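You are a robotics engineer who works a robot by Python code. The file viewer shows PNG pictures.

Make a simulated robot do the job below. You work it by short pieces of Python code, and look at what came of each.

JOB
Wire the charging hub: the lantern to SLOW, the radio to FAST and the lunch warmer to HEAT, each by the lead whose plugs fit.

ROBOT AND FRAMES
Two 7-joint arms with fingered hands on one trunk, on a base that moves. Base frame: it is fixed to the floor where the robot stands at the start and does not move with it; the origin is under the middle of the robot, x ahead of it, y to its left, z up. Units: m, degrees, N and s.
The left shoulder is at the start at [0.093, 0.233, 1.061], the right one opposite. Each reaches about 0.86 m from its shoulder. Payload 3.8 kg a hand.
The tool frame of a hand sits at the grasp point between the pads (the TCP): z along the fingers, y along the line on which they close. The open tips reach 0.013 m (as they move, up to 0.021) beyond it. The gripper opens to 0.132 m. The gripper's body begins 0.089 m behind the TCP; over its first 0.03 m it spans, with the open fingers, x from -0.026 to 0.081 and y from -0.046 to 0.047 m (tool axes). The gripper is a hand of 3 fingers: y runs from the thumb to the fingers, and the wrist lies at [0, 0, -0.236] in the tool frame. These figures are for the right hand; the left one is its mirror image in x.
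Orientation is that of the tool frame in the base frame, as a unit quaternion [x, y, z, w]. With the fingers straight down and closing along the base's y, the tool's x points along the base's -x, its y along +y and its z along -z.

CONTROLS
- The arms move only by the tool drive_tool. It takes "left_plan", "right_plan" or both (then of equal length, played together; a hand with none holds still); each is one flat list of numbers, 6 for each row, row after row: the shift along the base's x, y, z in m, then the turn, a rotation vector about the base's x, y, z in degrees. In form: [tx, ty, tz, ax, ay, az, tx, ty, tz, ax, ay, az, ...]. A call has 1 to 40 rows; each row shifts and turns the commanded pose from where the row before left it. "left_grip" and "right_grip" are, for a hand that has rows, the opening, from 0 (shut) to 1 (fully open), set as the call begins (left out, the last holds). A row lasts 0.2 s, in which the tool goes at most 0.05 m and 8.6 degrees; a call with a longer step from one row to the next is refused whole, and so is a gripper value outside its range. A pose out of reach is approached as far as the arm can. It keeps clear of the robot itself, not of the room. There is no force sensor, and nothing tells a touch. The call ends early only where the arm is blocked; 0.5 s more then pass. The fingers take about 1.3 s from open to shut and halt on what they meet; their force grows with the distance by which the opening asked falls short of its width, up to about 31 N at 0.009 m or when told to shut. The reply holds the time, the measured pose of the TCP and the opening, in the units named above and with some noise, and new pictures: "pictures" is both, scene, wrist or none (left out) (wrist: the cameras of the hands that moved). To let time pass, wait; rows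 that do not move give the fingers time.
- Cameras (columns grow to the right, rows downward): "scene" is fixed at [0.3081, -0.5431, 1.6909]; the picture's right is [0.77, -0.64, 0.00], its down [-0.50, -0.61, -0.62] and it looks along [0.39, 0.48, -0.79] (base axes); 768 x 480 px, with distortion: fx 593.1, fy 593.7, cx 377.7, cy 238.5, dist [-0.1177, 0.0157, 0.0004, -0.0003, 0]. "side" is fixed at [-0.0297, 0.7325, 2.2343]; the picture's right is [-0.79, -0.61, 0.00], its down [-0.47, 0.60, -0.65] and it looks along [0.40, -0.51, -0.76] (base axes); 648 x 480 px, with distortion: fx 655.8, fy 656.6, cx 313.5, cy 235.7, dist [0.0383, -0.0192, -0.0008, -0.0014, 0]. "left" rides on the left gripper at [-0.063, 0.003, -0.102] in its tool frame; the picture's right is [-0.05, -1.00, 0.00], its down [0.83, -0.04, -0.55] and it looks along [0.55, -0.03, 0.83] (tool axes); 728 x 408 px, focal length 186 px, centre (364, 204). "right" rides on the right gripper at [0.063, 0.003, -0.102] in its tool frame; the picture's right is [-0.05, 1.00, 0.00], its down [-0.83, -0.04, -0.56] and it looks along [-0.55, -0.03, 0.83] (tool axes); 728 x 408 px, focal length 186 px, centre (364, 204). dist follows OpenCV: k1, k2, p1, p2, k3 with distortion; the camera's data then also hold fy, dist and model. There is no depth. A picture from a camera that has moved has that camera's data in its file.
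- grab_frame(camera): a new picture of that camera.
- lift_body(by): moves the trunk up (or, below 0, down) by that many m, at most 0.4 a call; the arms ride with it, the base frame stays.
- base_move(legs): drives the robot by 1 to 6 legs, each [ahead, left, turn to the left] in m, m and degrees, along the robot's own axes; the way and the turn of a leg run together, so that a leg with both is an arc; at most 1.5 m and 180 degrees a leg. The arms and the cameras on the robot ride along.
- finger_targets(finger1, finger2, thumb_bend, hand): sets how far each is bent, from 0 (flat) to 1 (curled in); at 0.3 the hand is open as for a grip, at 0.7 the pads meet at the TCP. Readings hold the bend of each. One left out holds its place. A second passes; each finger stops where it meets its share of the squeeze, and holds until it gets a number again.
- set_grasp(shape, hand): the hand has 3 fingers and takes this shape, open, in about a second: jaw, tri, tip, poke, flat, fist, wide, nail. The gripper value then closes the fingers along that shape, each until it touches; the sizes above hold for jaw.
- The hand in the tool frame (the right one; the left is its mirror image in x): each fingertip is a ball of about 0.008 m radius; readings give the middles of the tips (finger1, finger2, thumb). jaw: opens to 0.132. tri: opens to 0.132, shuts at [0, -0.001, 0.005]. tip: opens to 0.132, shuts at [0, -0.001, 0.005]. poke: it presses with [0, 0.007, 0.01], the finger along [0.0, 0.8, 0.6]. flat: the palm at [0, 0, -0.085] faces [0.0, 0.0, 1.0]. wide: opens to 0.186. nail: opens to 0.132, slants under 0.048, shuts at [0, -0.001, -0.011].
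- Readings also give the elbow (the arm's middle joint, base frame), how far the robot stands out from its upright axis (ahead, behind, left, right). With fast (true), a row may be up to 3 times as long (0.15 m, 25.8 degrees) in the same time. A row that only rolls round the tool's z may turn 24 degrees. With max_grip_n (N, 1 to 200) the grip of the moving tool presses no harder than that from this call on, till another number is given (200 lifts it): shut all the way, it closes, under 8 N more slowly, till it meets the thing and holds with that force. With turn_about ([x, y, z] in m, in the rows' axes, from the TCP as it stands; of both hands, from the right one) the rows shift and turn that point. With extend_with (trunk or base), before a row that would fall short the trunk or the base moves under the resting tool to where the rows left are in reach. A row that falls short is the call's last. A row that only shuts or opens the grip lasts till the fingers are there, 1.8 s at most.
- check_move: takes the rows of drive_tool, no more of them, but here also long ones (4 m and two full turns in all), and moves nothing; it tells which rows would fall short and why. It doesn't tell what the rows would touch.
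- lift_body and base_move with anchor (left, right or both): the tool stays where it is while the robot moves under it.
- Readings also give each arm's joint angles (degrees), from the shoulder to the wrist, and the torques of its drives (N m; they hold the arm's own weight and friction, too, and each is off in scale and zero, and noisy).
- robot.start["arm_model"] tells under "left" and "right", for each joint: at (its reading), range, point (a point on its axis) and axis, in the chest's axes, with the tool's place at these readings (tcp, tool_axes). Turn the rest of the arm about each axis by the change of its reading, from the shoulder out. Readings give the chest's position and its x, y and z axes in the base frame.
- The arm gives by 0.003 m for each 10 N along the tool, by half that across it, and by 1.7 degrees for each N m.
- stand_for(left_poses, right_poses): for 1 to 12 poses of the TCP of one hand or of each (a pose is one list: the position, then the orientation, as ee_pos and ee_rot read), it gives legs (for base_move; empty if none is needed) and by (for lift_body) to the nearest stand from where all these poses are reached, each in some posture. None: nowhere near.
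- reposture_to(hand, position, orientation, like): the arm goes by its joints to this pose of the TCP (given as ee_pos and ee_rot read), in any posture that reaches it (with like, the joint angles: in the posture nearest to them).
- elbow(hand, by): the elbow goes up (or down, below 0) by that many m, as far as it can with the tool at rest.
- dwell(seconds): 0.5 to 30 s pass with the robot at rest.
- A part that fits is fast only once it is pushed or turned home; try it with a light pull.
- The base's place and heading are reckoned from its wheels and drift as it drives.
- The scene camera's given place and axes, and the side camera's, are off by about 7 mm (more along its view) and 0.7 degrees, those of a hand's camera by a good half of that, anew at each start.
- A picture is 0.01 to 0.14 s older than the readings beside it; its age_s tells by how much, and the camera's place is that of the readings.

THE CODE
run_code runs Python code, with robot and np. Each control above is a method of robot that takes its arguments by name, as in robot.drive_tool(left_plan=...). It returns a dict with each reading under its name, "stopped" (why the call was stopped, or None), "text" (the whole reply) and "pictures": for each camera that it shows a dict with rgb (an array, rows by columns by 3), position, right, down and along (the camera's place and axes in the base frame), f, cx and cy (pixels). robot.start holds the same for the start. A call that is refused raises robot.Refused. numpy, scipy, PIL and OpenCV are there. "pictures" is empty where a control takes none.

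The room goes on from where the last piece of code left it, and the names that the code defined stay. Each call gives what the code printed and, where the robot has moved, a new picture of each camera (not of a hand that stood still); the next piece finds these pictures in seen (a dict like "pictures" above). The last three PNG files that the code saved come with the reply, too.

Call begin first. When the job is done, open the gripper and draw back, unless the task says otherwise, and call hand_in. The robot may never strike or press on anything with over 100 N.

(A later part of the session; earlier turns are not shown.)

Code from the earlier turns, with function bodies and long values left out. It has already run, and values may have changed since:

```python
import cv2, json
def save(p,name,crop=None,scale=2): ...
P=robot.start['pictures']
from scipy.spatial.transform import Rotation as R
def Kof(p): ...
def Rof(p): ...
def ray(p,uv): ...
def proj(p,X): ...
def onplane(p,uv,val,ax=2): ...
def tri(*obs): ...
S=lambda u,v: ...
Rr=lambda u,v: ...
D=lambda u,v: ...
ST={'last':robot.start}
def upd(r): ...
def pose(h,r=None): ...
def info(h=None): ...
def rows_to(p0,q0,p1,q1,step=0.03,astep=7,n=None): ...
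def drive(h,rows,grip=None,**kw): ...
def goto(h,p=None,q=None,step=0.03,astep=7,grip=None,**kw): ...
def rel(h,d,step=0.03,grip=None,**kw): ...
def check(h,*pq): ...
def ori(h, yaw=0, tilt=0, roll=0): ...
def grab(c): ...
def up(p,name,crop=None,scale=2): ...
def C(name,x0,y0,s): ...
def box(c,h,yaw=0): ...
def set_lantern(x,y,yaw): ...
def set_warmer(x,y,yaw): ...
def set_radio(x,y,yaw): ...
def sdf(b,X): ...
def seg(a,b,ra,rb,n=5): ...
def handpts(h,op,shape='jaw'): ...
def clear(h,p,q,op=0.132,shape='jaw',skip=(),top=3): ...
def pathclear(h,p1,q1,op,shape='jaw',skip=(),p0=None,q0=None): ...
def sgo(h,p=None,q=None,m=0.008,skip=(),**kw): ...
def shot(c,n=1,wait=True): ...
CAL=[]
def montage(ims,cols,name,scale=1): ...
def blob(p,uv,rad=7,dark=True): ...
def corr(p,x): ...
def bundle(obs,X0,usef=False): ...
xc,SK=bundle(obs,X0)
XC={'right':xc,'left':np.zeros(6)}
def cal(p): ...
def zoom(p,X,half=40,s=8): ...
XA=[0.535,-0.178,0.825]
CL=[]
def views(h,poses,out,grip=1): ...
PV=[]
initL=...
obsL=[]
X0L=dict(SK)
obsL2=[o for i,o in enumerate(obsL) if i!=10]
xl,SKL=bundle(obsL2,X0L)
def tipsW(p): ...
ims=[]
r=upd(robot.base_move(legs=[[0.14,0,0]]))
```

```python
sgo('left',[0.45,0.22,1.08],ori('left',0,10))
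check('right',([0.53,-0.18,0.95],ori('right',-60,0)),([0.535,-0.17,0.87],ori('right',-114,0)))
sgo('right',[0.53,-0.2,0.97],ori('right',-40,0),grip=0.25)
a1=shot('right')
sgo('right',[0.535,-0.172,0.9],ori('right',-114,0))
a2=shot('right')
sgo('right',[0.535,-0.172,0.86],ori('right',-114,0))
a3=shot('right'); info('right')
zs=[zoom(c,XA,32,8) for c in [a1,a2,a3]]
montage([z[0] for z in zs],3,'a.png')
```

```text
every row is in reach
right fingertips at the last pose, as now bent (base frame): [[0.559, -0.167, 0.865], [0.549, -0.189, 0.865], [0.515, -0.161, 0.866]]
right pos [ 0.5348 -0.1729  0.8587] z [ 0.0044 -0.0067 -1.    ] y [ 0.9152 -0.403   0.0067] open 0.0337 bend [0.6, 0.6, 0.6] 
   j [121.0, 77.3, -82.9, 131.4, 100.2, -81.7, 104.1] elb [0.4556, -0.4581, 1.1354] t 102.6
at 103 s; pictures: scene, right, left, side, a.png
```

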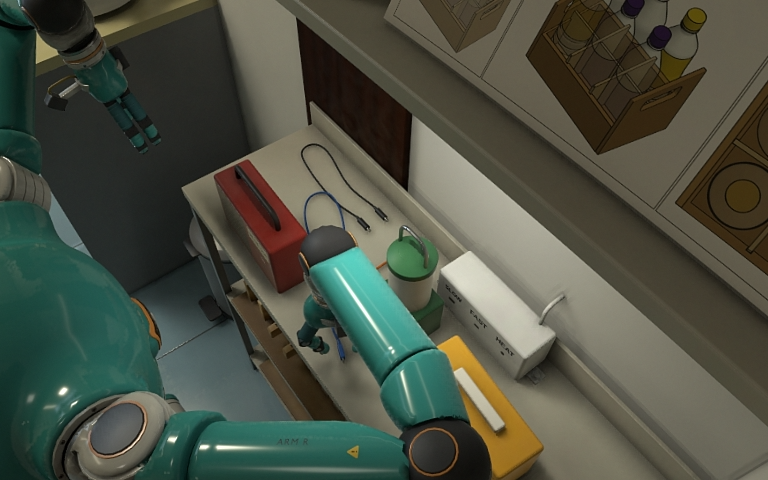

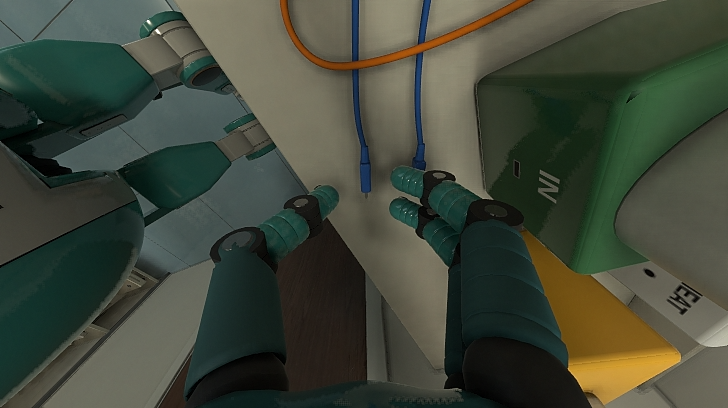

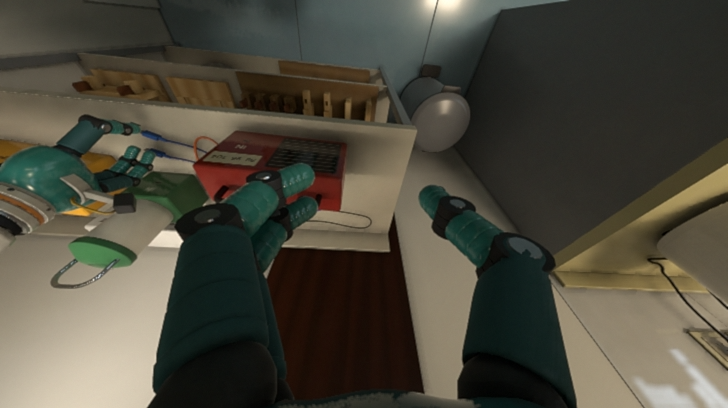

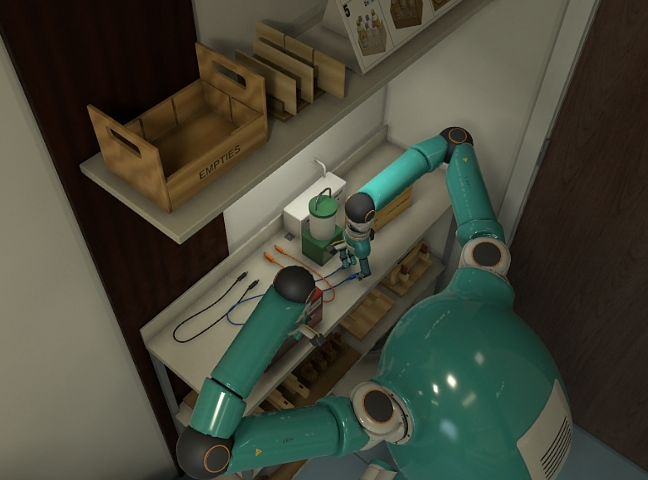

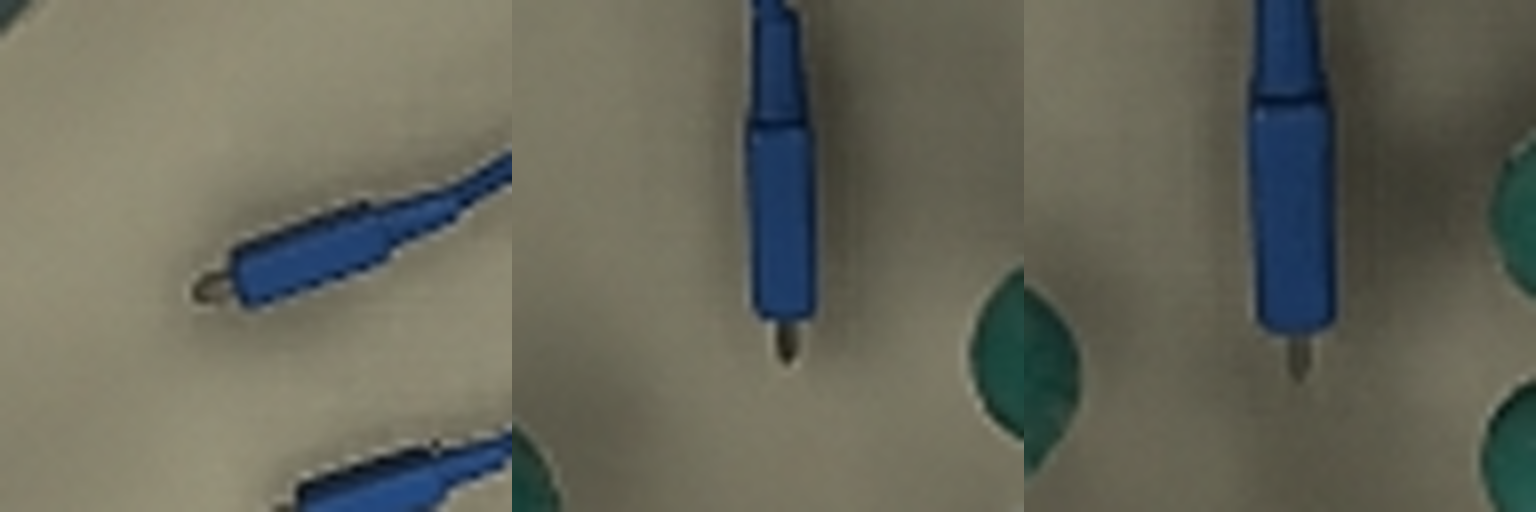

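```python
z0,z1,z2=[z[1] for z in zs]
f=tri(z0(238,280),z1(786,320),z2(1296,333)); b=tri(z0(385,232),z1(778,130),z2(1292,106)); t=tri(z0(194,291),z1(788,364),z2(1299,382))
print(f,b,t,np.linalg.norm(f[0]-b[0]))
def sock(p,X,rad=6):
    p=cal(p); uv=proj(p,X)[0]; c=blob(p,uv,rad); return p,c,c-uv
print(sock(a3,SK['L'],9)[1:],sock(a3,SK['H'],9)[1:],sock(a2,SK['L'],9)[1:],sock(a1,SK['L'],9)[1:])
print(tri(*[sock(a,SK['L'],9)[:2] for a in (a1,a2,a3)]))
```

```text
(array([ 0.5332, -0.1827,  0.8303]), [[-0.1, 0.8], [-0.5, -0.6], [-0.4, 0.1]]) (array([ 0.5429, -0.1618,  0.8294]), [[-0.1, 0.5], [0.0, -0.6], [-0.7, 0.3]]) (array([ 0.5303, -0.1891,  0.8282]), [[-0.1, 0.9], [-0.5, -0.6], [-0.5, 0.1]]) 0.023116004952839046
(array([516.3019, 168.0166]), array([ 5.0297, -2.387 ])) (array([648.9291, 272.6295]), array([ 6.993 , -0.5215])) (array([485.6509, 159.0068]), array([9.4345, 8.0023])) (array([425.5327, 194.0385]), array([9.1893, 1.9755]))
(array([ 0.6158, -0.1824,  0.8796]), [[-1.5, -0.7], [-4.2, -7.2], [10.6, 8.0]])
at 103 s; pictures: none, as the robot has not moved
```

```python
def settle(h,p,q=None,n=2,tol=0.0004):
    for i in range(n):
        goto(h,p,q,step=0.01); upd(robot.dwell(seconds=0.5))
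        if np.linalg.norm(pose(h)[0]-p)<tol: break
    return pose(h)[0]-p
qA=ori('right',-115,0)
print(settle('right',np.array([0.538,-0.172,0.838]),qA))
for i in range(9):
    r=drive('right',[[0,0,-0.001,0,0,0],[0]*6])
    print(r['right_ee_pos'],r['right_bend'],np.array(r['right_fingertips'])[:,2],r['right_joint torques'])
rel('right',[0,0,0.008]); info('right')
```

```text
[0.0003 0.0011 0.0015]
[0.5386, -0.1715, 0.8383] [0.6, 0.6, 0.6] [0.005  0.0045 0.004 ] [9.1, 2.9, 3.84, -0.07, -0.26, -0.06, 0.17]
[0.5392, -0.1723, 0.8389] [0.6, 0.6, 0.6] [0.005  0.0045 0.004 ] [9.22, 4.08, 4.34, -0.6, -0.11, -0.11, 0.07]
[0.5383, -0.1716, 0.8372] [0.6, 0.6, 0.6] [0.005  0.0045 0.004 ] [9.7, 2.9, 4.3, -0.02, -0.07, -0.11, 0.17]
[0.5384, -0.1714, 0.836] [0.6, 0.6, 0.6] [0.005  0.0045 0.004 ] [8.98, 3.39, 4.14, -0.15, -0.25, -0.08, 0.2]
[0.5383, -0.1713, 0.8346] [0.6, 0.6, 0.6] [0.005  0.0045 0.004 ] [8.97, 2.56, 4.34, -0.06, -0.23, -0.05, 0.11]
[0.5392, -0.1728, 0.835] [0.6, 0.6, 0.6] [0.005  0.0045 0.004 ] [8.96, 4.11, 4.55, -0.61, -0.11, -0.08, 0.08]
[0.5394, -0.1729, 0.8348] [0.6, 0.6, 0.6] [0.005  0.0045 0.004 ] [8.8, 2.2, 3.55, 0.0, -0.1, -0.08, 0.17]
[0.5394, -0.1729, 0.8347] [0.6, 0.6, 0.6] [0.005  0.0045 0.004 ] [8.49, 2.96, 3.1, -0.09, -0.19, 0.08, 0.11]
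[0.5395, -0.1729, 0.8348] [0.6, 0.6, 0.6] [0.005  0.0045 0.004 ] [7.62, 1.95, 3.06, 0.07, -0.05, 0.01, 0.07]
right pos [ 0.5392 -0.1723  0.8404] z [-0.0006 -0.0028 -1.    ] y [ 0.9051 -0.4252  0.0006] open 0.0322 bend [0.6, 0.6, 0.6] 
   j [118.3, 76.4, -83.7, 130.9, 97.3, -80.1, 105.4] elb [0.4598, -0.4555, 1.1227] t 110.8
at 111 s; pictures: scene, right, side
```

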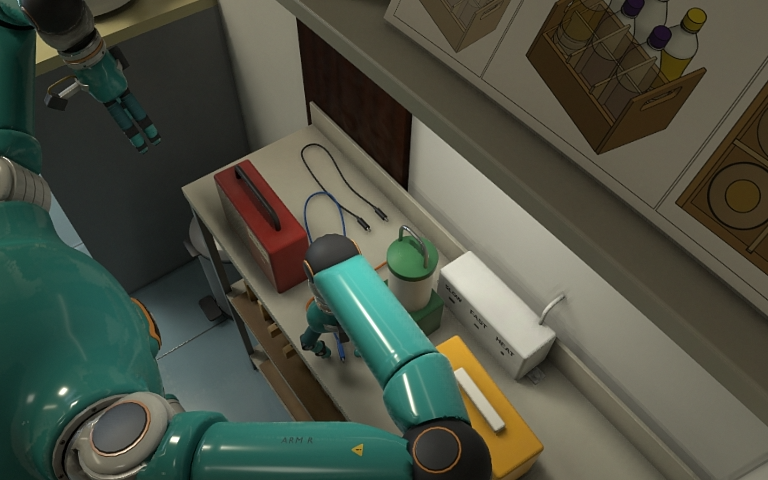

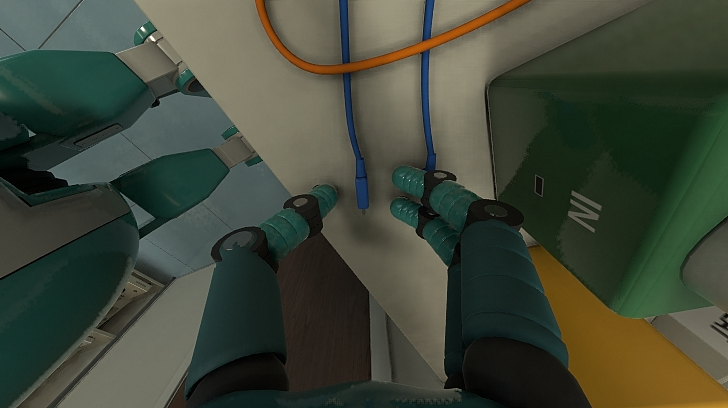

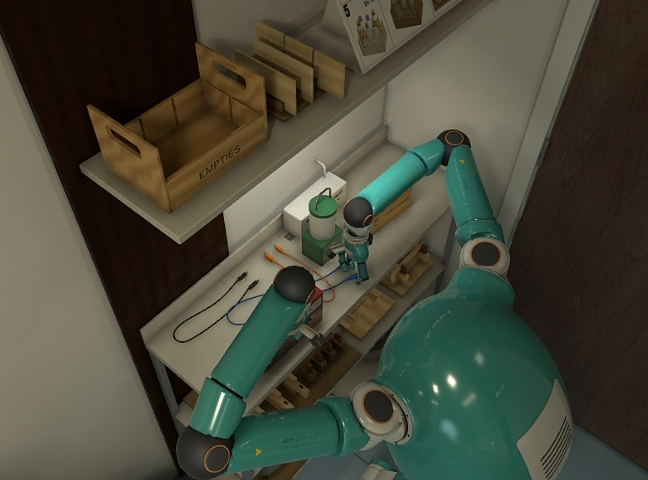

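```python
TZ=0.8347
fw=qA.apply([-1,0,0]); yy=qA.apply([0,1,0])
c0=np.array([0.538,-0.172,0.8425])
settle('right',c0+0.012*fw-0.008*yy,qA)
ims=[]
for i in range(6):
    r=drive('right',[list(-yy*0.0015)+[0,0,0]]*2+[[0]*6],pictures='wrist'); print(r['right_ee_pos'])
    ims.append(r['pictures']['right']['rgb'][120:240,310:430])
rel('right',[0,0,0.025],0.008)
a4=shot('right'); ims.append(a4['rgb'][120:240,310:430])
montage(ims,4,'a.png',3.2)
```

```text
[0.5209, -0.1803, 0.8415]
[0.5205, -0.1778, 0.8423]
[0.5158, -0.1778, 0.8427]
[0.5155, -0.1762, 0.8409]
[0.513, -0.1739, 0.8413]
[0.5097, -0.1731, 0.8411]
at 119 s; pictures: scene, right, side, a.png
```

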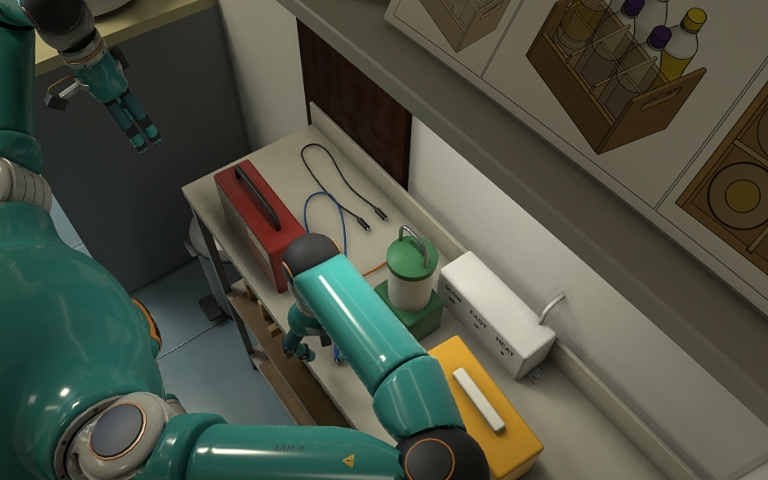

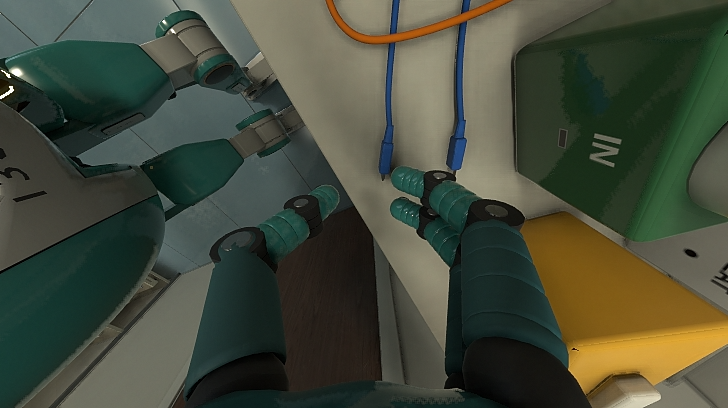

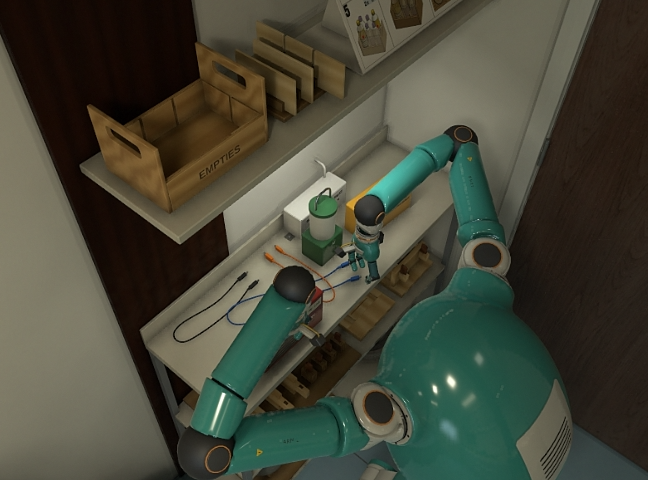

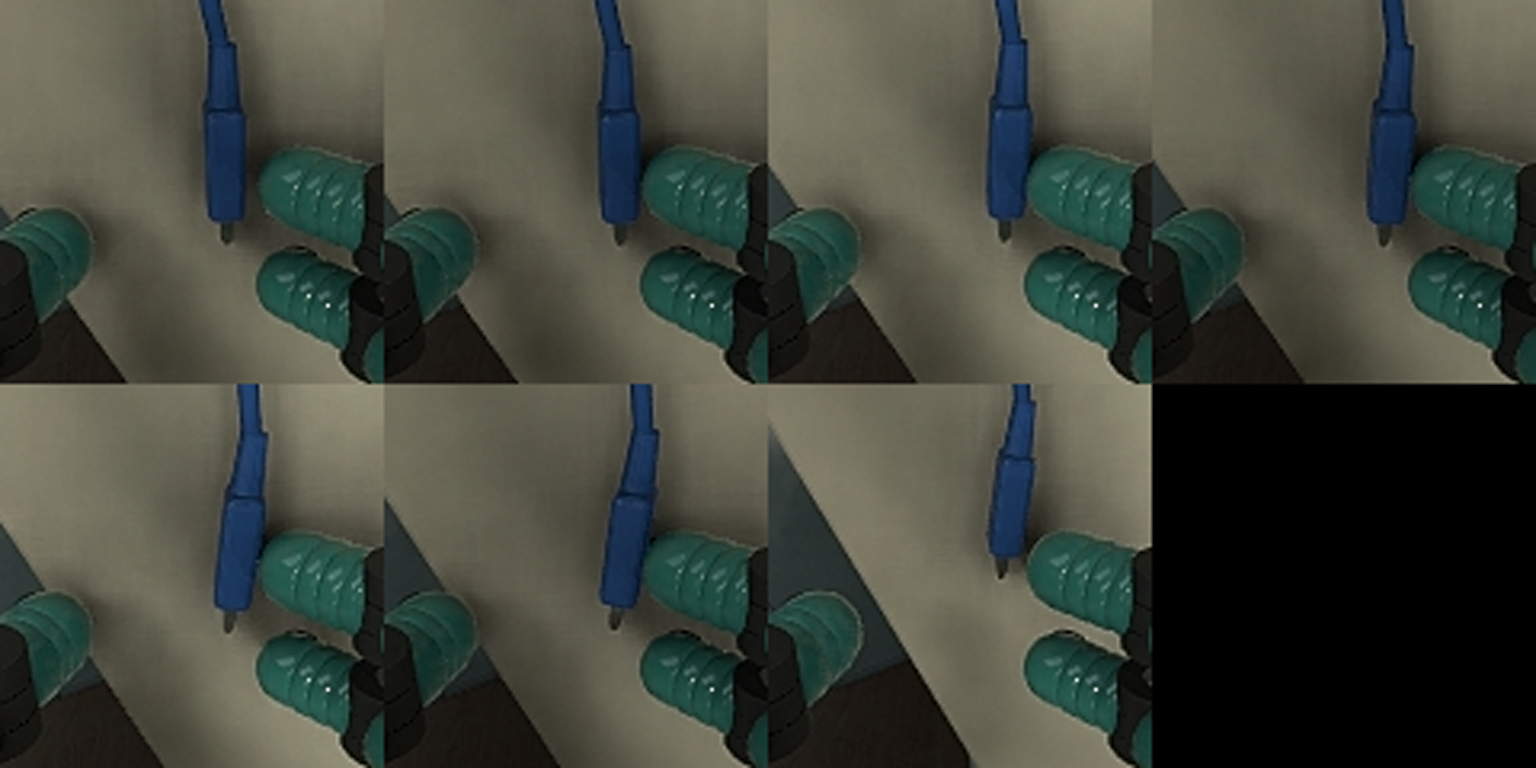

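```python
z=zoom(a4,[0.53,-0.168,0.83],32,8); save(z[0],'b.png',None,1)
pa=cal(a4)
f=onplane(pa,(310+(1005-768)/3.2,120+(556-384)/3.2),0.8325); b=onplane(pa,(310+(1018-768)/3.2,120+(460-384)/3.2),0.8325)
print(f,b,np.degrees(np.arctan2(*(f-b)[1::-1])))
cA=(f+b)/2; hd=np.degrees(np.arctan2(*(f-b)[1::-1]))
qA=ori('right',hd,0); fw=qA.apply([-1,0,0]); yy=qA.apply([0,1,0])
tip1=np.array(ST['last']['right_fingertips'][0]); print(tip1)
start=cA-0.002*fw-qA.apply([tip1[0],tip1[1],0])-0.004*yy; start[2]=TZ+0.018
print(settle('right',start,qA))
ims=[shot('right')['rgb'][120:240,330:450]]
rel('right',[0,0,-0.0065],0.002)
th=np.radians(np.linspace(-29,61,10)); yk=0.0143*np.sin(th); zk=0.0143*np.cos(th)
for i in range(0,9,3):
    rows=[list(yy*(yk[j+1]-yk[j])+np.array([0,0,zk[j+1]-zk[j]]))+[0,0,0] for j in range(i,i+3)]
    r=drive('right',rows+[[0]*6],pictures='wrist'); print(r['right_ee_pos']); ims.append(r['pictures']['right']['rgb'][120:240,330:450])
for i in range(3):
    r=rel('right',[0,0,0.005],0.002,pictures='wrist'); ims.append(r['pictures']['right']['rgb'][120:240,330:450])
a5=shot('right'); ims.append(a5['rgb'][120:240,330:450])
montage(ims,4,'a.png',3.2)
```

```text
[ 0.5249 -0.1787  0.8325] [ 0.5369 -0.1591  0.8325] -121.62250242992162
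[0.0118 0.0247 0.0053]
[-0.0022  0.0005 -0.0006]
[0.5073, -0.1664, 0.8477]
[0.513, -0.1694, 0.8453]
[0.5177, -0.1719, 0.8421]
at 129 s; pictures: scene, right, side, b.png, a.png
```

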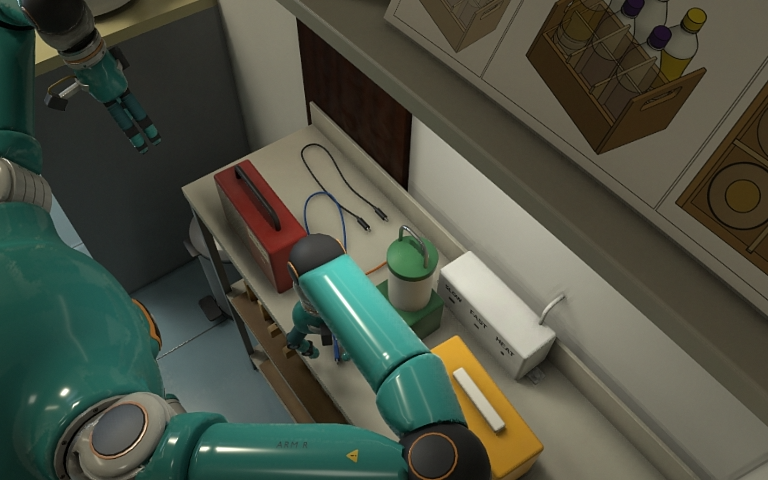

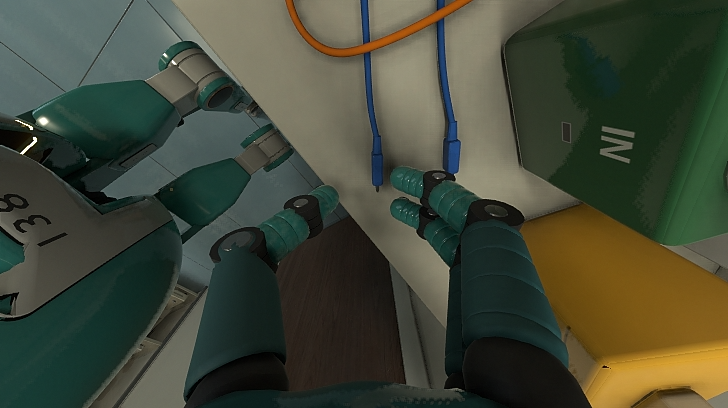

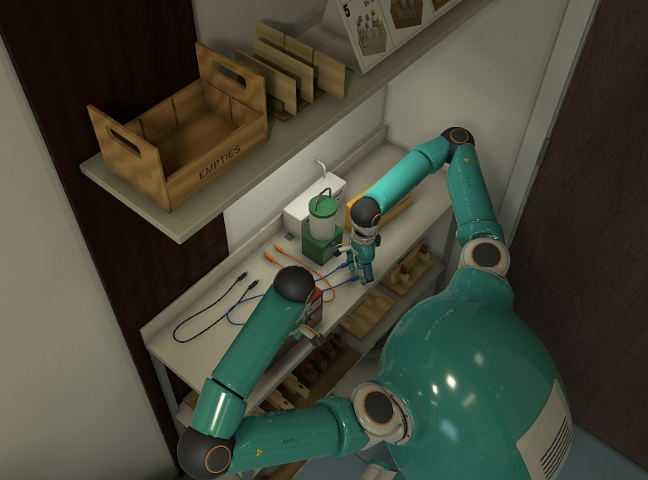

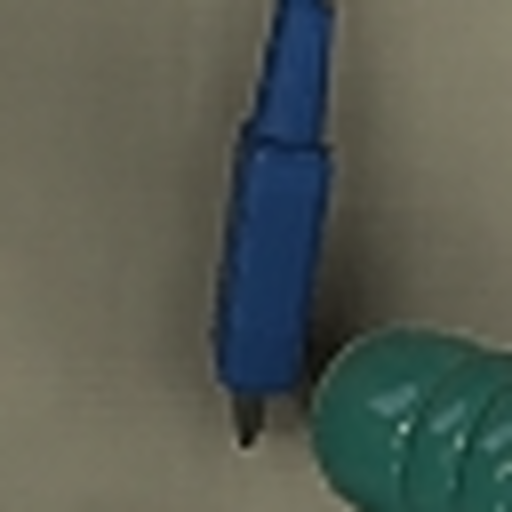

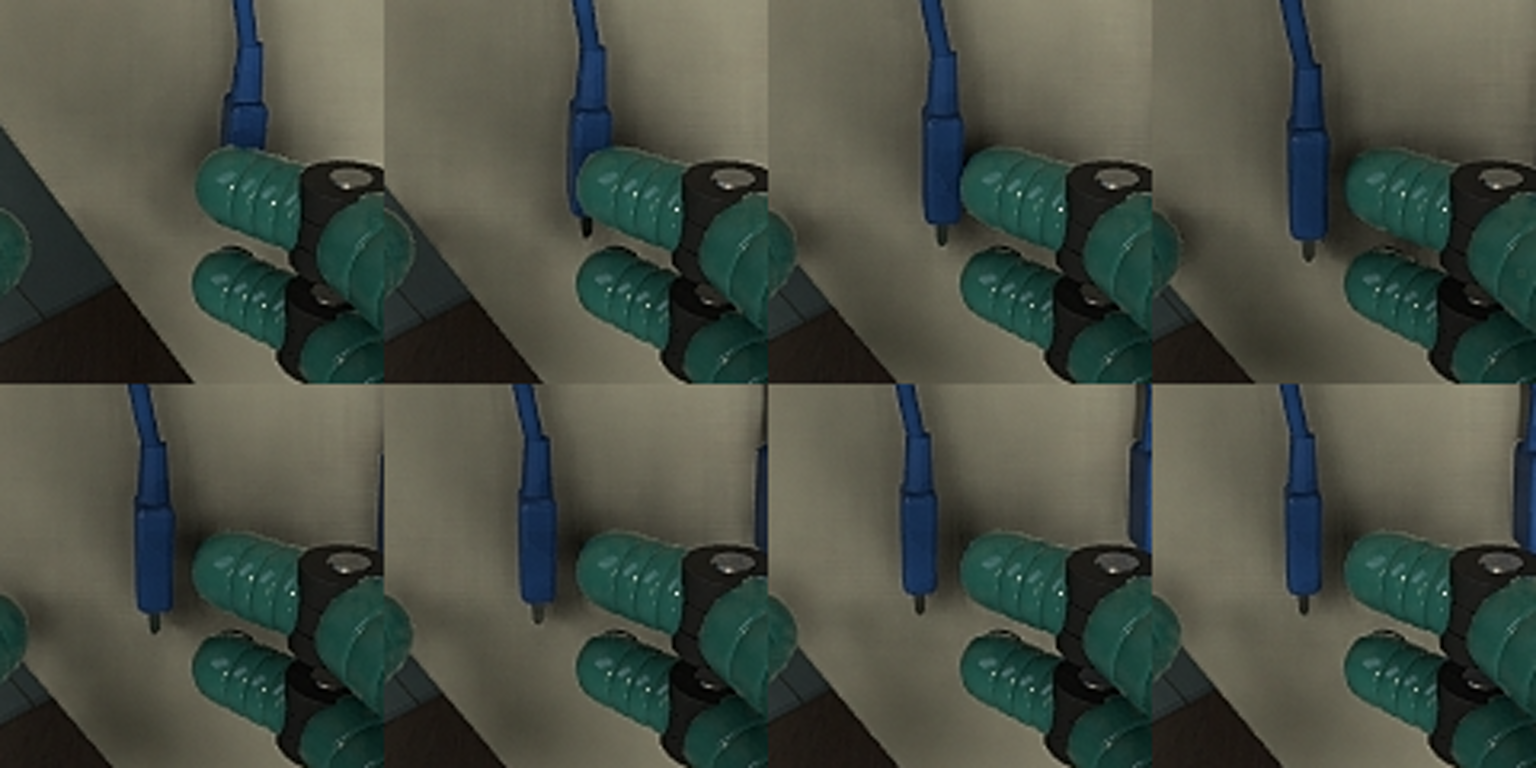

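```python
pa=cal(a5)
f=onplane(pa,(330+(1304-1152)/3.2,120+(594-384)/3.2),0.831); b=onplane(pa,(330+(1303-1152)/3.2,120+(494-384)/3.2),0.831)
hd=np.degrees(np.arctan2(*(f-b)[1::-1])); print(f,b,hd)
qA=ori('right',hd,0); fw=qA.apply([-1,0,0]); yy=qA.apply([0,1,0])
g=f-0.018*fw; g[2]=TZ+0.02
goto('right',g,qA,grip=0.18); g[2]=TZ+0.0005
print(settle('right',g,qA))
ims=[shot('right')['rgb'][120:240,310:430]]
r=drive('right',[[0]*6],0,max_grip_n=15,pictures='wrist'); print(r['right_fingertips'],r['right_opening'],r['right_bend']); ims.append(r['pictures']['right']['rgb'][120:240,310:430])
r=rel('right',[0,0,0.03],0.008,pictures='wrist'); print(r['right_fingertips'],r['right_opening']); ims.append(r['pictures']['right']['rgb'][120:240,310:430])
montage(ims,3,'a.png',4)
for ro in [45,60,-45,-60]:
    print(ro,clear('right',pose('right')[0],ori('right',hd,0,ro),0.007))
    check('right',(pose('right')[0],ori('right',hd,0,ro)))
```

```text
[ 0.5244 -0.179   0.831 ] [ 0.537  -0.1585  0.831 ] -121.59178533001572
goto err right [-0.0028  0.0007  0.0021] 0.0014659961546492
[ 0.     -0.0007 -0.0002]
[[0.0121, 0.0133, 0.0059], [-0.0121, 0.0141, 0.0061], [0.0004, -0.012, 0.0041]] 0.0091 [0.67, 0.67, 0.67]
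[[0.0122, 0.008, 0.0052], [-0.0125, 0.0096, 0.0066], [0.0008, -0.0088, 0.0035]] 0.0009
45 [(0.0241, 'table'), (0.0394, 'radio'), (0.0614, 'ltop')]
right hand would fall short: row 1 (row 1: joint 4, 6 at its end (1 is at the shoulder); short by 0.001 m and 19.0 degrees; the last pose is in reach with the trunk moved by 0.05 m; with extend_with the robot looks for a place from which the rows are in reach)
right fingertips at the last pose, as now bent (base frame): [[0.549, -0.157, 0.866], [0.538, -0.179, 0.867], [0.532, -0.161, 0.855]]
60 [(0.019, 'table'), (0.0395, 'radio'), (0.063, 'lbase')]
right hand would fall short: row 1 (row 1: joint 4, 6 at its end (1 is at the shoulder); short by 0.001 m and 34.0 degrees; the last pose is in reach with the trunk moved by 0.05 m; with extend_with the robot looks for a place from which the rows are in reach)
right fingertips at the last pose, as now bent (base frame): [[0.548, -0.157, 0.869], [0.537, -0.178, 0.87], [0.534, -0.162, 0.855]]
-45 [(-0.049, 'ltop'), (-0.0418, 'lhandle'), (-0.0102, 'lbase')]
every row is in reach
right fingertips at the last pose, as now bent (base frame): [[0.543, -0.154, 0.855], [0.531, -0.174, 0.853], [0.527, -0.158, 0.868]]
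-60 [(-0.0516, 'ltop'), (-0.033, 'lbase'), (-0.0086, 'lhandle')]
every row is in reach
right fingertips at the last pose, as now bent (base frame): [[0.541, -0.152, 0.855], [0.528, -0.173, 0.853], [0.528, -0.159, 0.87]]
at 135 s; pictures: scene, right, side, a.png
```

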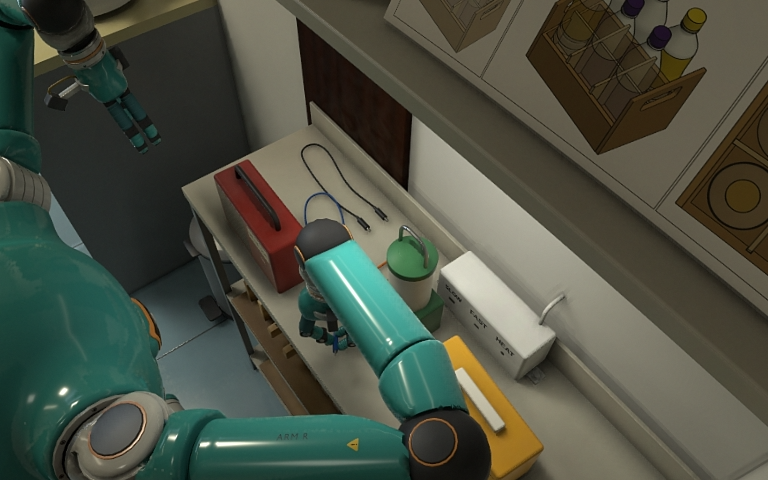

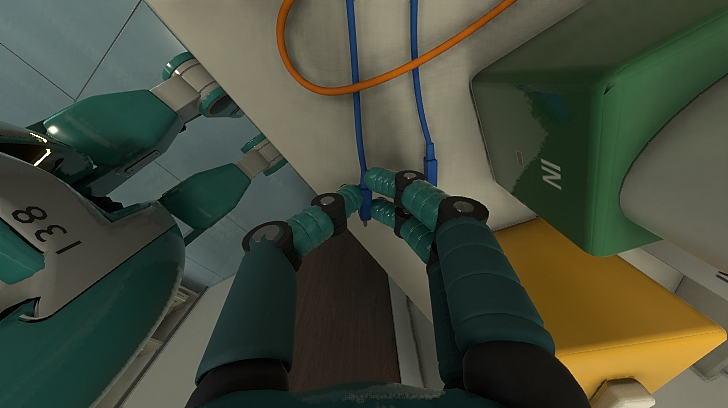

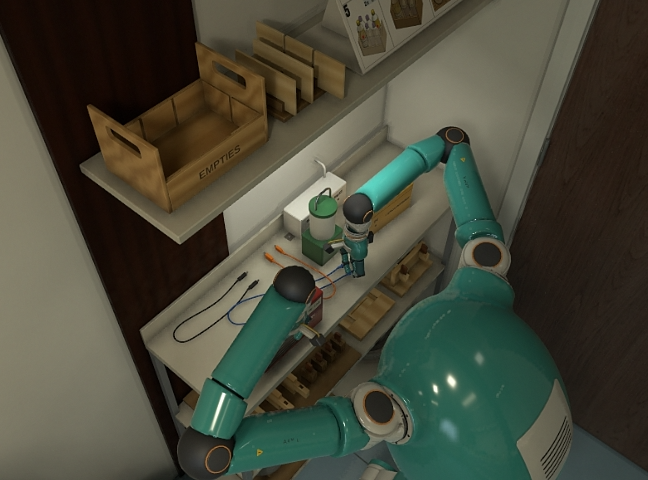

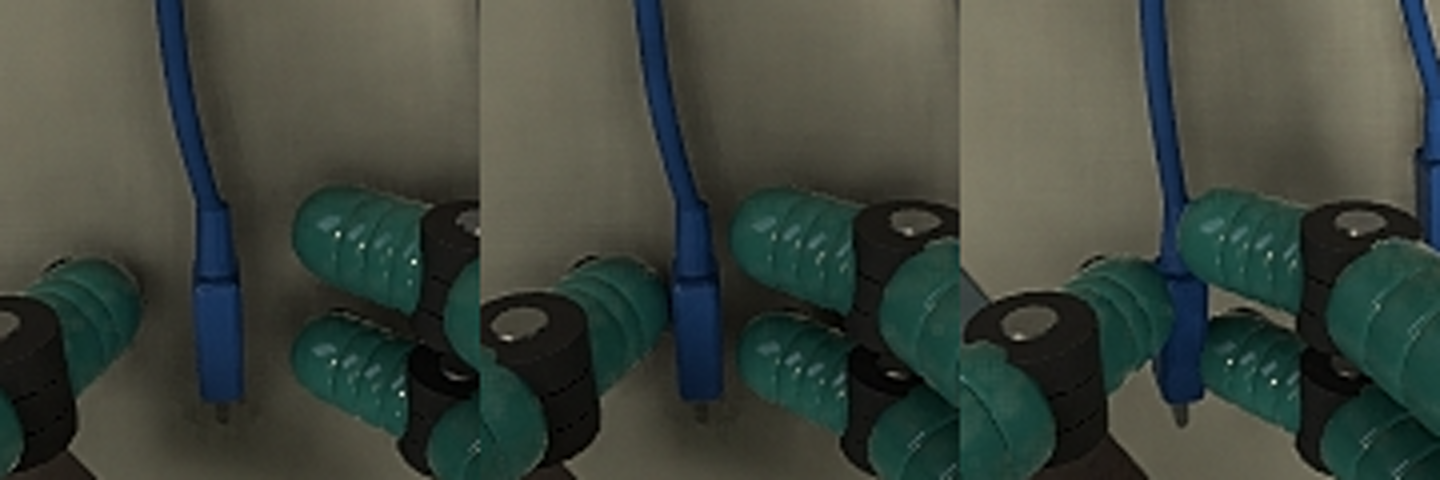

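```python
def hh(pl,ql,pr,qr,opl=None,opr=None):
    L=ST['last']
    a=handpts('left',L['left_opening'] if opl is None else opl,L['left_shape']); b=handpts('right',L['right_opening'] if opr is None else opr,L['right_shape'])
    A=ql.apply(a[:,:3])+pl; B=qr.apply(b[:,:3])+pr
    return float((np.linalg.norm(A[:,None]-B[None],axis=2)-a[:,3][:,None]-b[:,3][None]).min())
def hhpath(h,p1,q1,op=None):
    p0,q0=pose(h); rv=(q1*q0.inv()).as_rotvec(); o='left' if h=='right' else 'right'; d=[]
    for t in np.linspace(0,1,15):
        a=(p0+(np.array(p1)-p0)*t,R.from_rotvec(rv*t)*q0)
        d.append(hh(*a,*pose(o),opl=op) if h=='left' else hh(*pose(o),*a,opr=op))
    return min(d)
def sgo(h,p=None,q=None,m=0.006,skip=(),**kw):
    p0,q0=pose(h); p=p0 if p is None else p; q=q0 if q is None else q
    op=max(ST['last'][h+'_opening'],(kw.get('grip') or 0)*0.132)
    c=pathclear(h,p,q,op,ST['last'][h+'_shape'],skip)
    if c[0]<m: raise Exception('too close %s'%(c,))
    d=hhpath(h,p,q,op)
    if d<m and 'hand' not in skip: raise Exception('too close to other hand %.4f'%d)
    return goto(h,p,q,**kw)
info()
for p,o in [([0.47,-0.09,0.89],(-60,45,0)),([0.46,-0.09,0.88],(-70,50,0)),([0.45,-0.1,0.88],(-50,30,0))]:
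    q=ori('left',*o); print(clear('left',p,q,0.065),hh(np.array(p),q,*pose('right')))
    check('left',([0.44,0.05,1.0],ori('left',-60,30)),(p,q))
```

```text
left pos [0.4475 0.2222 1.0811] z [ 0.1714  0.0003 -0.9852] y [ 0.004  -1.      0.0003] open 0.0659 bend [0.5, 0.5, 0.5] 
   j [140.3, 91.1, -53.4, 132.2, 132.1, -107.7, -7.3] elb [0.3704, 0.492, 1.1964] t 134.9
right pos [ 0.5339 -0.163   0.8638] z [ 0.  0. -1.] y [ 0.8518 -0.5238  0.    ] open 0.0009 bend [0.7, 0.69, 0.7] 
   j [122.2, 75.8, -82.6, 131.0, 101.4, -81.9, 113.2] elb [0.4605, -0.4516, 1.1361] t 134.9
[(0.0217, 'radio'), (0.0585, 'table'), (0.0693, 'rhandle')] 0.04592444967901499
left hand would fall short: row 1, 2 (row 1: joint 4, 6 at its end (1 is at the shoulder); short by 0.069 m and 23.0 degrees; the last pose is in reach with the trunk moved by 0.05 m; with extend_with the robot looks for a place from which the rows are in reach)
left fingertips at the last pose, as now bent (base frame): [[0.433, -0.108, 0.877], [0.442, -0.123, 0.894], [0.509, -0.074, 0.887]]
[(0.0259, 'radio'), (0.0488, 'table'), (0.0744, 'rhandle')] 0.05021423445255348
left hand would fall short: row 1, 2 (row 1: joint 4, 6 at its end (1 is at the shoulder); short by 0.069 m and 23.0 degrees; the last pose is in reach with the trunk moved by 0.05 m; with extend_with the robot looks for a place from which the rows are in reach)
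left fingertips at the last pose, as now bent (base frame): [[0.421, -0.102, 0.867], [0.427, -0.117, 0.885], [0.502, -0.081, 0.877]]
[(0.0478, 'table'), (0.048, 'radio'), (0.0952, 'rhandle')] 0.05686183207056121
left hand would fall short: row 1, 2 (row 1: joint 4, 6 at its end (1 is at the shoulder); short by 0.069 m and 23.0 degrees; another posture of the arm reaches the last pose; with extend_with the robot looks for a place from which the rows are in reach)
left fingertips at the last pose, as now bent (base frame): [[0.415, -0.122, 0.869], [0.428, -0.138, 0.881], [0.485, -0.077, 0.876]]
at 135 s; pictures: scene, side
```

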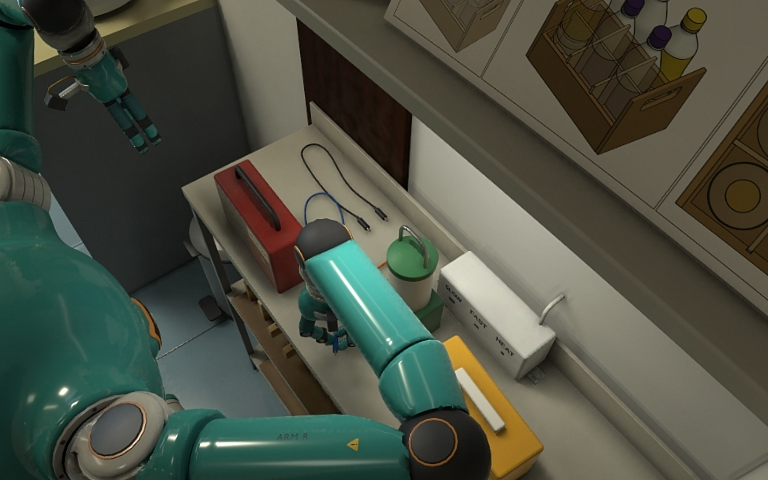

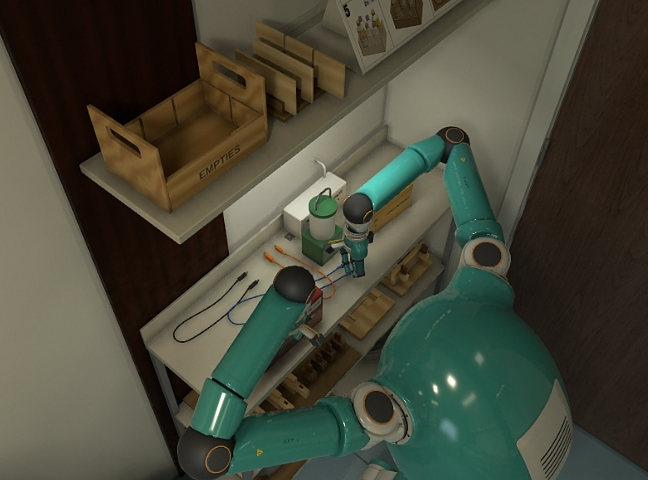

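```python
r=upd(robot.lift_body(by=0.10,anchor='both')); print(r['chest position'],r['chest axes'],r['trunk travel left (down, up)']); info()
pA=pose('right')[0]
for ro in [45,60,75]:
    check('right',(pA,ori('right',hd,0,ro)))
for p,o in [([0.47,-0.09,0.89],(-60,45,0)),([0.45,-0.1,0.88],(-50,30,0))]:
    check('left',([0.46,0.0,1.04],ori('left',-30,10)),(p,ori('left',*o)))
```

```text
[0.1484, -0.0005, 1.1535] [[0.964, 0.0025, -0.2659], [-0.0026, 1.0, 0.0], [0.2659, 0.0007, 0.964]] [-0.451, 0.031]
left pos [0.4476 0.2227 1.0802] z [ 0.1694  0.0022 -0.9855] y [ 0.0022 -1.     -0.0018] open 0.0659 bend [0.5, 0.5, 0.5] 
   j [116.2, 91.8, -66.1, 141.9, 114.5, -89.9, -12.0] elb [0.3224, 0.5091, 1.2882] t 137.1
right pos [ 0.5338 -0.1622  0.863 ] z [-0.0017 -0.001  -1.    ] y [ 0.8509 -0.5253 -0.001 ] open 0.0008 bend [0.7, 0.69, 0.7] 
   j [102.1, 64.4, -95.2, 121.7, 88.2, -68.7, 110.4] elb [0.4517, -0.4278, 1.209] t 137.1
every row is in reach
right fingertips at the last pose, as now bent (base frame): [[0.548, -0.157, 0.866], [0.537, -0.179, 0.867], [0.531, -0.161, 0.855]]
every row is in reach
right fingertips at the last pose, as now bent (base frame): [[0.547, -0.157, 0.869], [0.536, -0.178, 0.87], [0.533, -0.162, 0.854]]
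right hand would fall short: row 1 (row 1: joint 6, 7 at its end (1 is at the shoulder); short by 0.001 m and 12.0 degrees; another posture of the arm reaches the last pose; with extend_with the robot looks for a place from which the rows are in reach)
right fingertips at the last pose, as now bent (base frame): [[0.546, -0.156, 0.871], [0.535, -0.177, 0.872], [0.535, -0.163, 0.855]]
every row is in reach
left fingertips at the last pose, as now bent (base frame): [[0.433, -0.107, 0.879], [0.441, -0.122, 0.896], [0.509, -0.073, 0.888]]
every row is in reach
left fingertips at the last pose, as now bent (base frame): [[0.415, -0.121, 0.871], [0.428, -0.137, 0.883], [0.485, -0.076, 0.878]]
at 137 s; pictures: scene, side
```

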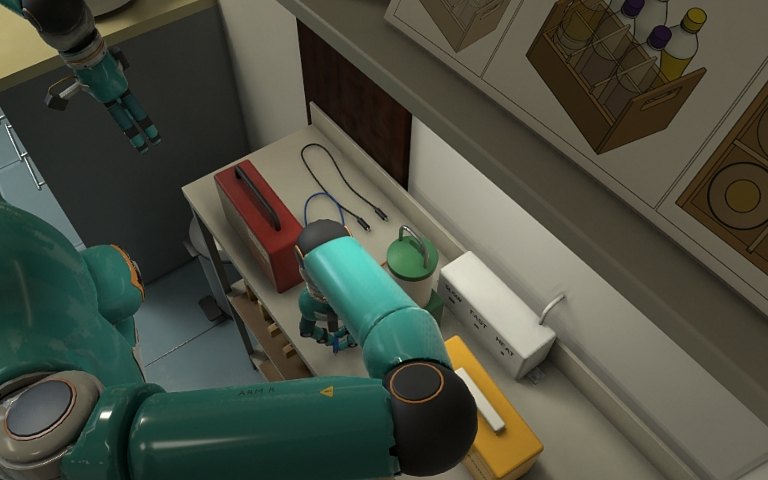

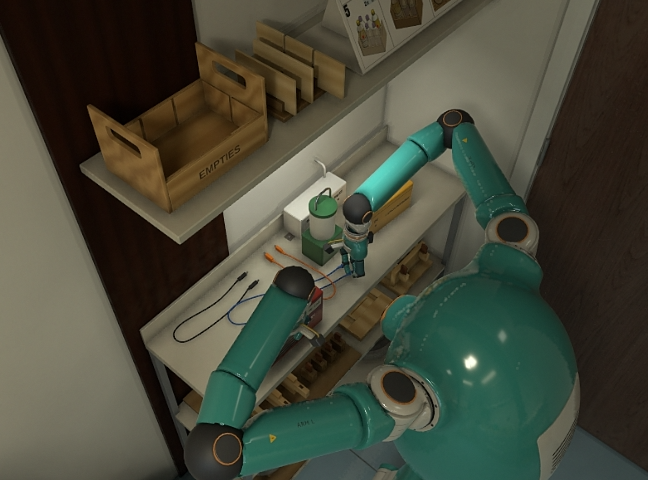

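```python
sgo('left',[0.46,0.0,1.04],ori('left',-30,10),grip=0.9)
sgo('left',[0.44,-0.08,0.92],ori('left',-50,25))
sgo('left',[0.45,-0.1,0.875],ori('left',-50,35))
b1=shot('left',3); info('left')
save(zoom(b1,pose('right')[0],80,6)[0],'a.png',None,1)
```

```text
goto err left [-0.0018  0.0065  0.0182] 3.973639706960066
left pos [ 0.4482 -0.0934  0.8931] z [ 0.33   -0.3963 -0.8568] y [-0.7663 -0.6425  0.0021] open 0.1185 bend [0.34, 0.34, 0.34] 
   j [102.9, 29.4, -89.6, 132.7, 47.9, -71.5, -5.7] elb [0.512, 0.2523, 1.1663] t 142.0
at 142 s; pictures: scene, left, side, a.png
```

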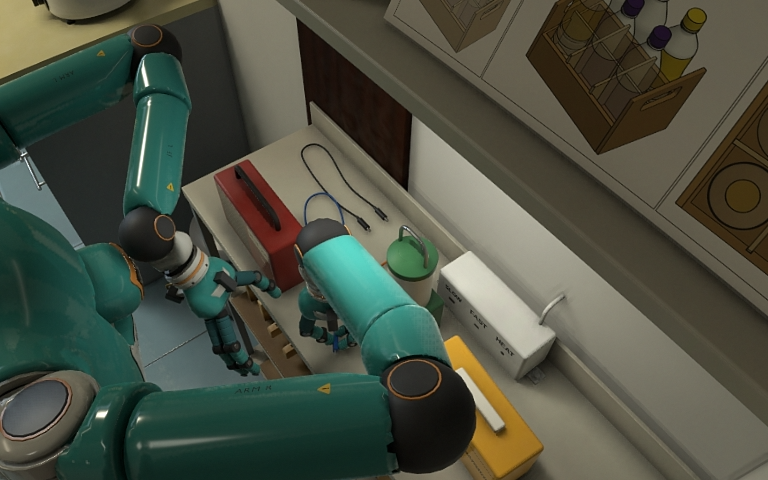

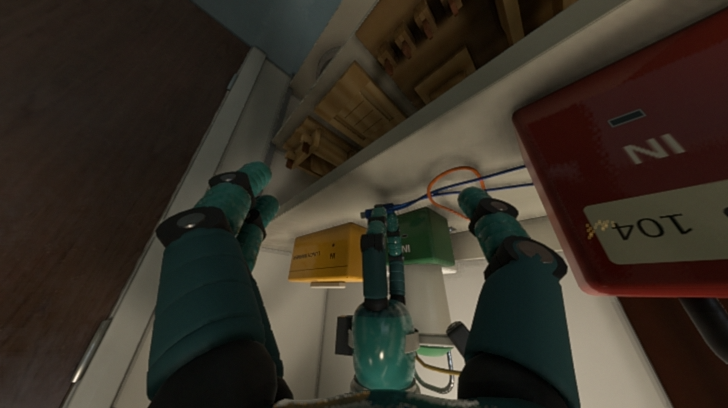

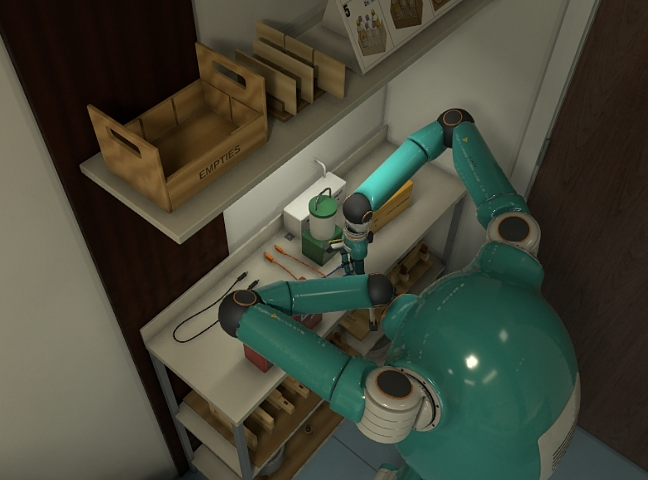

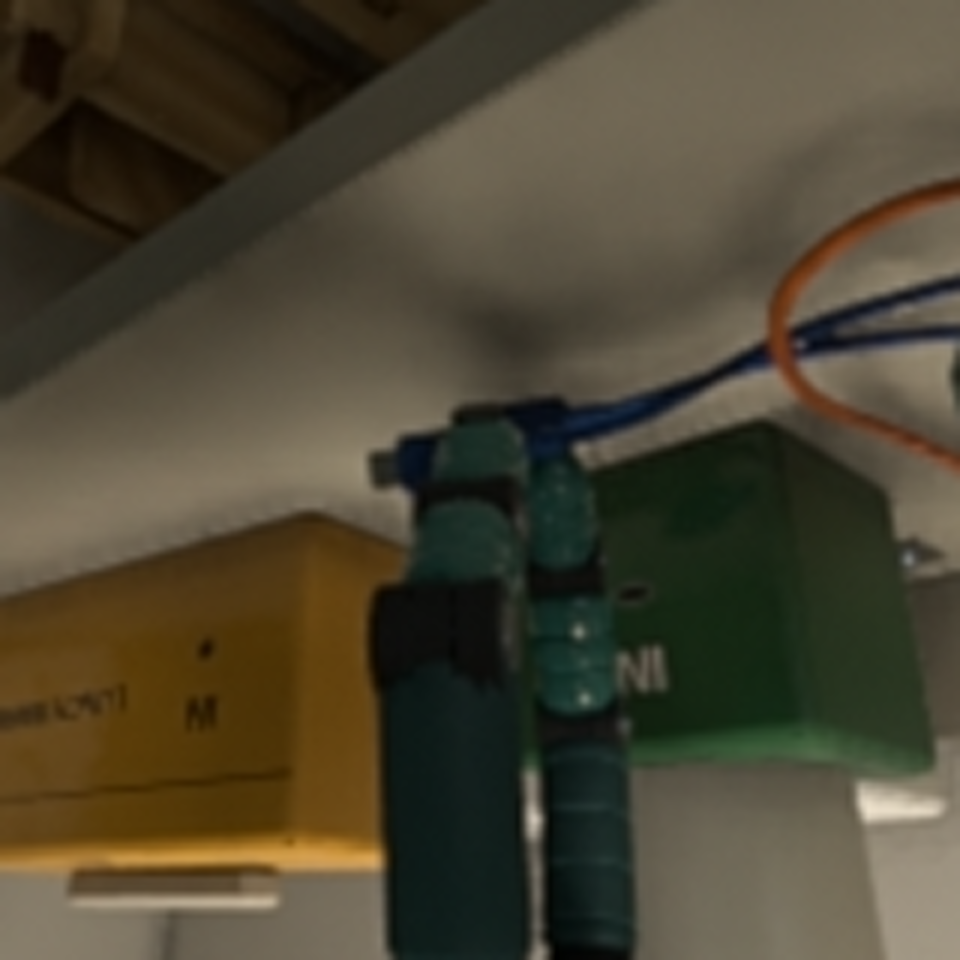

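```python
sgo('left',[0.46,0.0,1.04],ori('left',-30,10)); sgo('left',[0.5,0.2,1.06],ori('left',0,5),grip=0.5)
ims=[]
for ro in [20,40,58]:
    sgo('right',pA,ori('right',hd,0,ro)); s=shot('right'); ims.append(s['rgb'][40:280,240:480])
info('right')
montage(ims,3,'a.png',2.2)
```

```text
goto err left [-0.0025  0.0027 -0.0039] 0.41797286610375106
right pos [ 0.5336 -0.1601  0.8635] z [ 0.7232 -0.4426 -0.5302] y [ 0.4446 -0.2891  0.8478] open 0.0008 bend [0.71, 0.69, 0.7] 
   j [103.2, 28.3, -116.1, 132.0, 45.2, -115.5, 166.9] elb [0.5156, -0.2536, 1.154] t 150.1
at 150 s; pictures: scene, right, left, side, a.png
```

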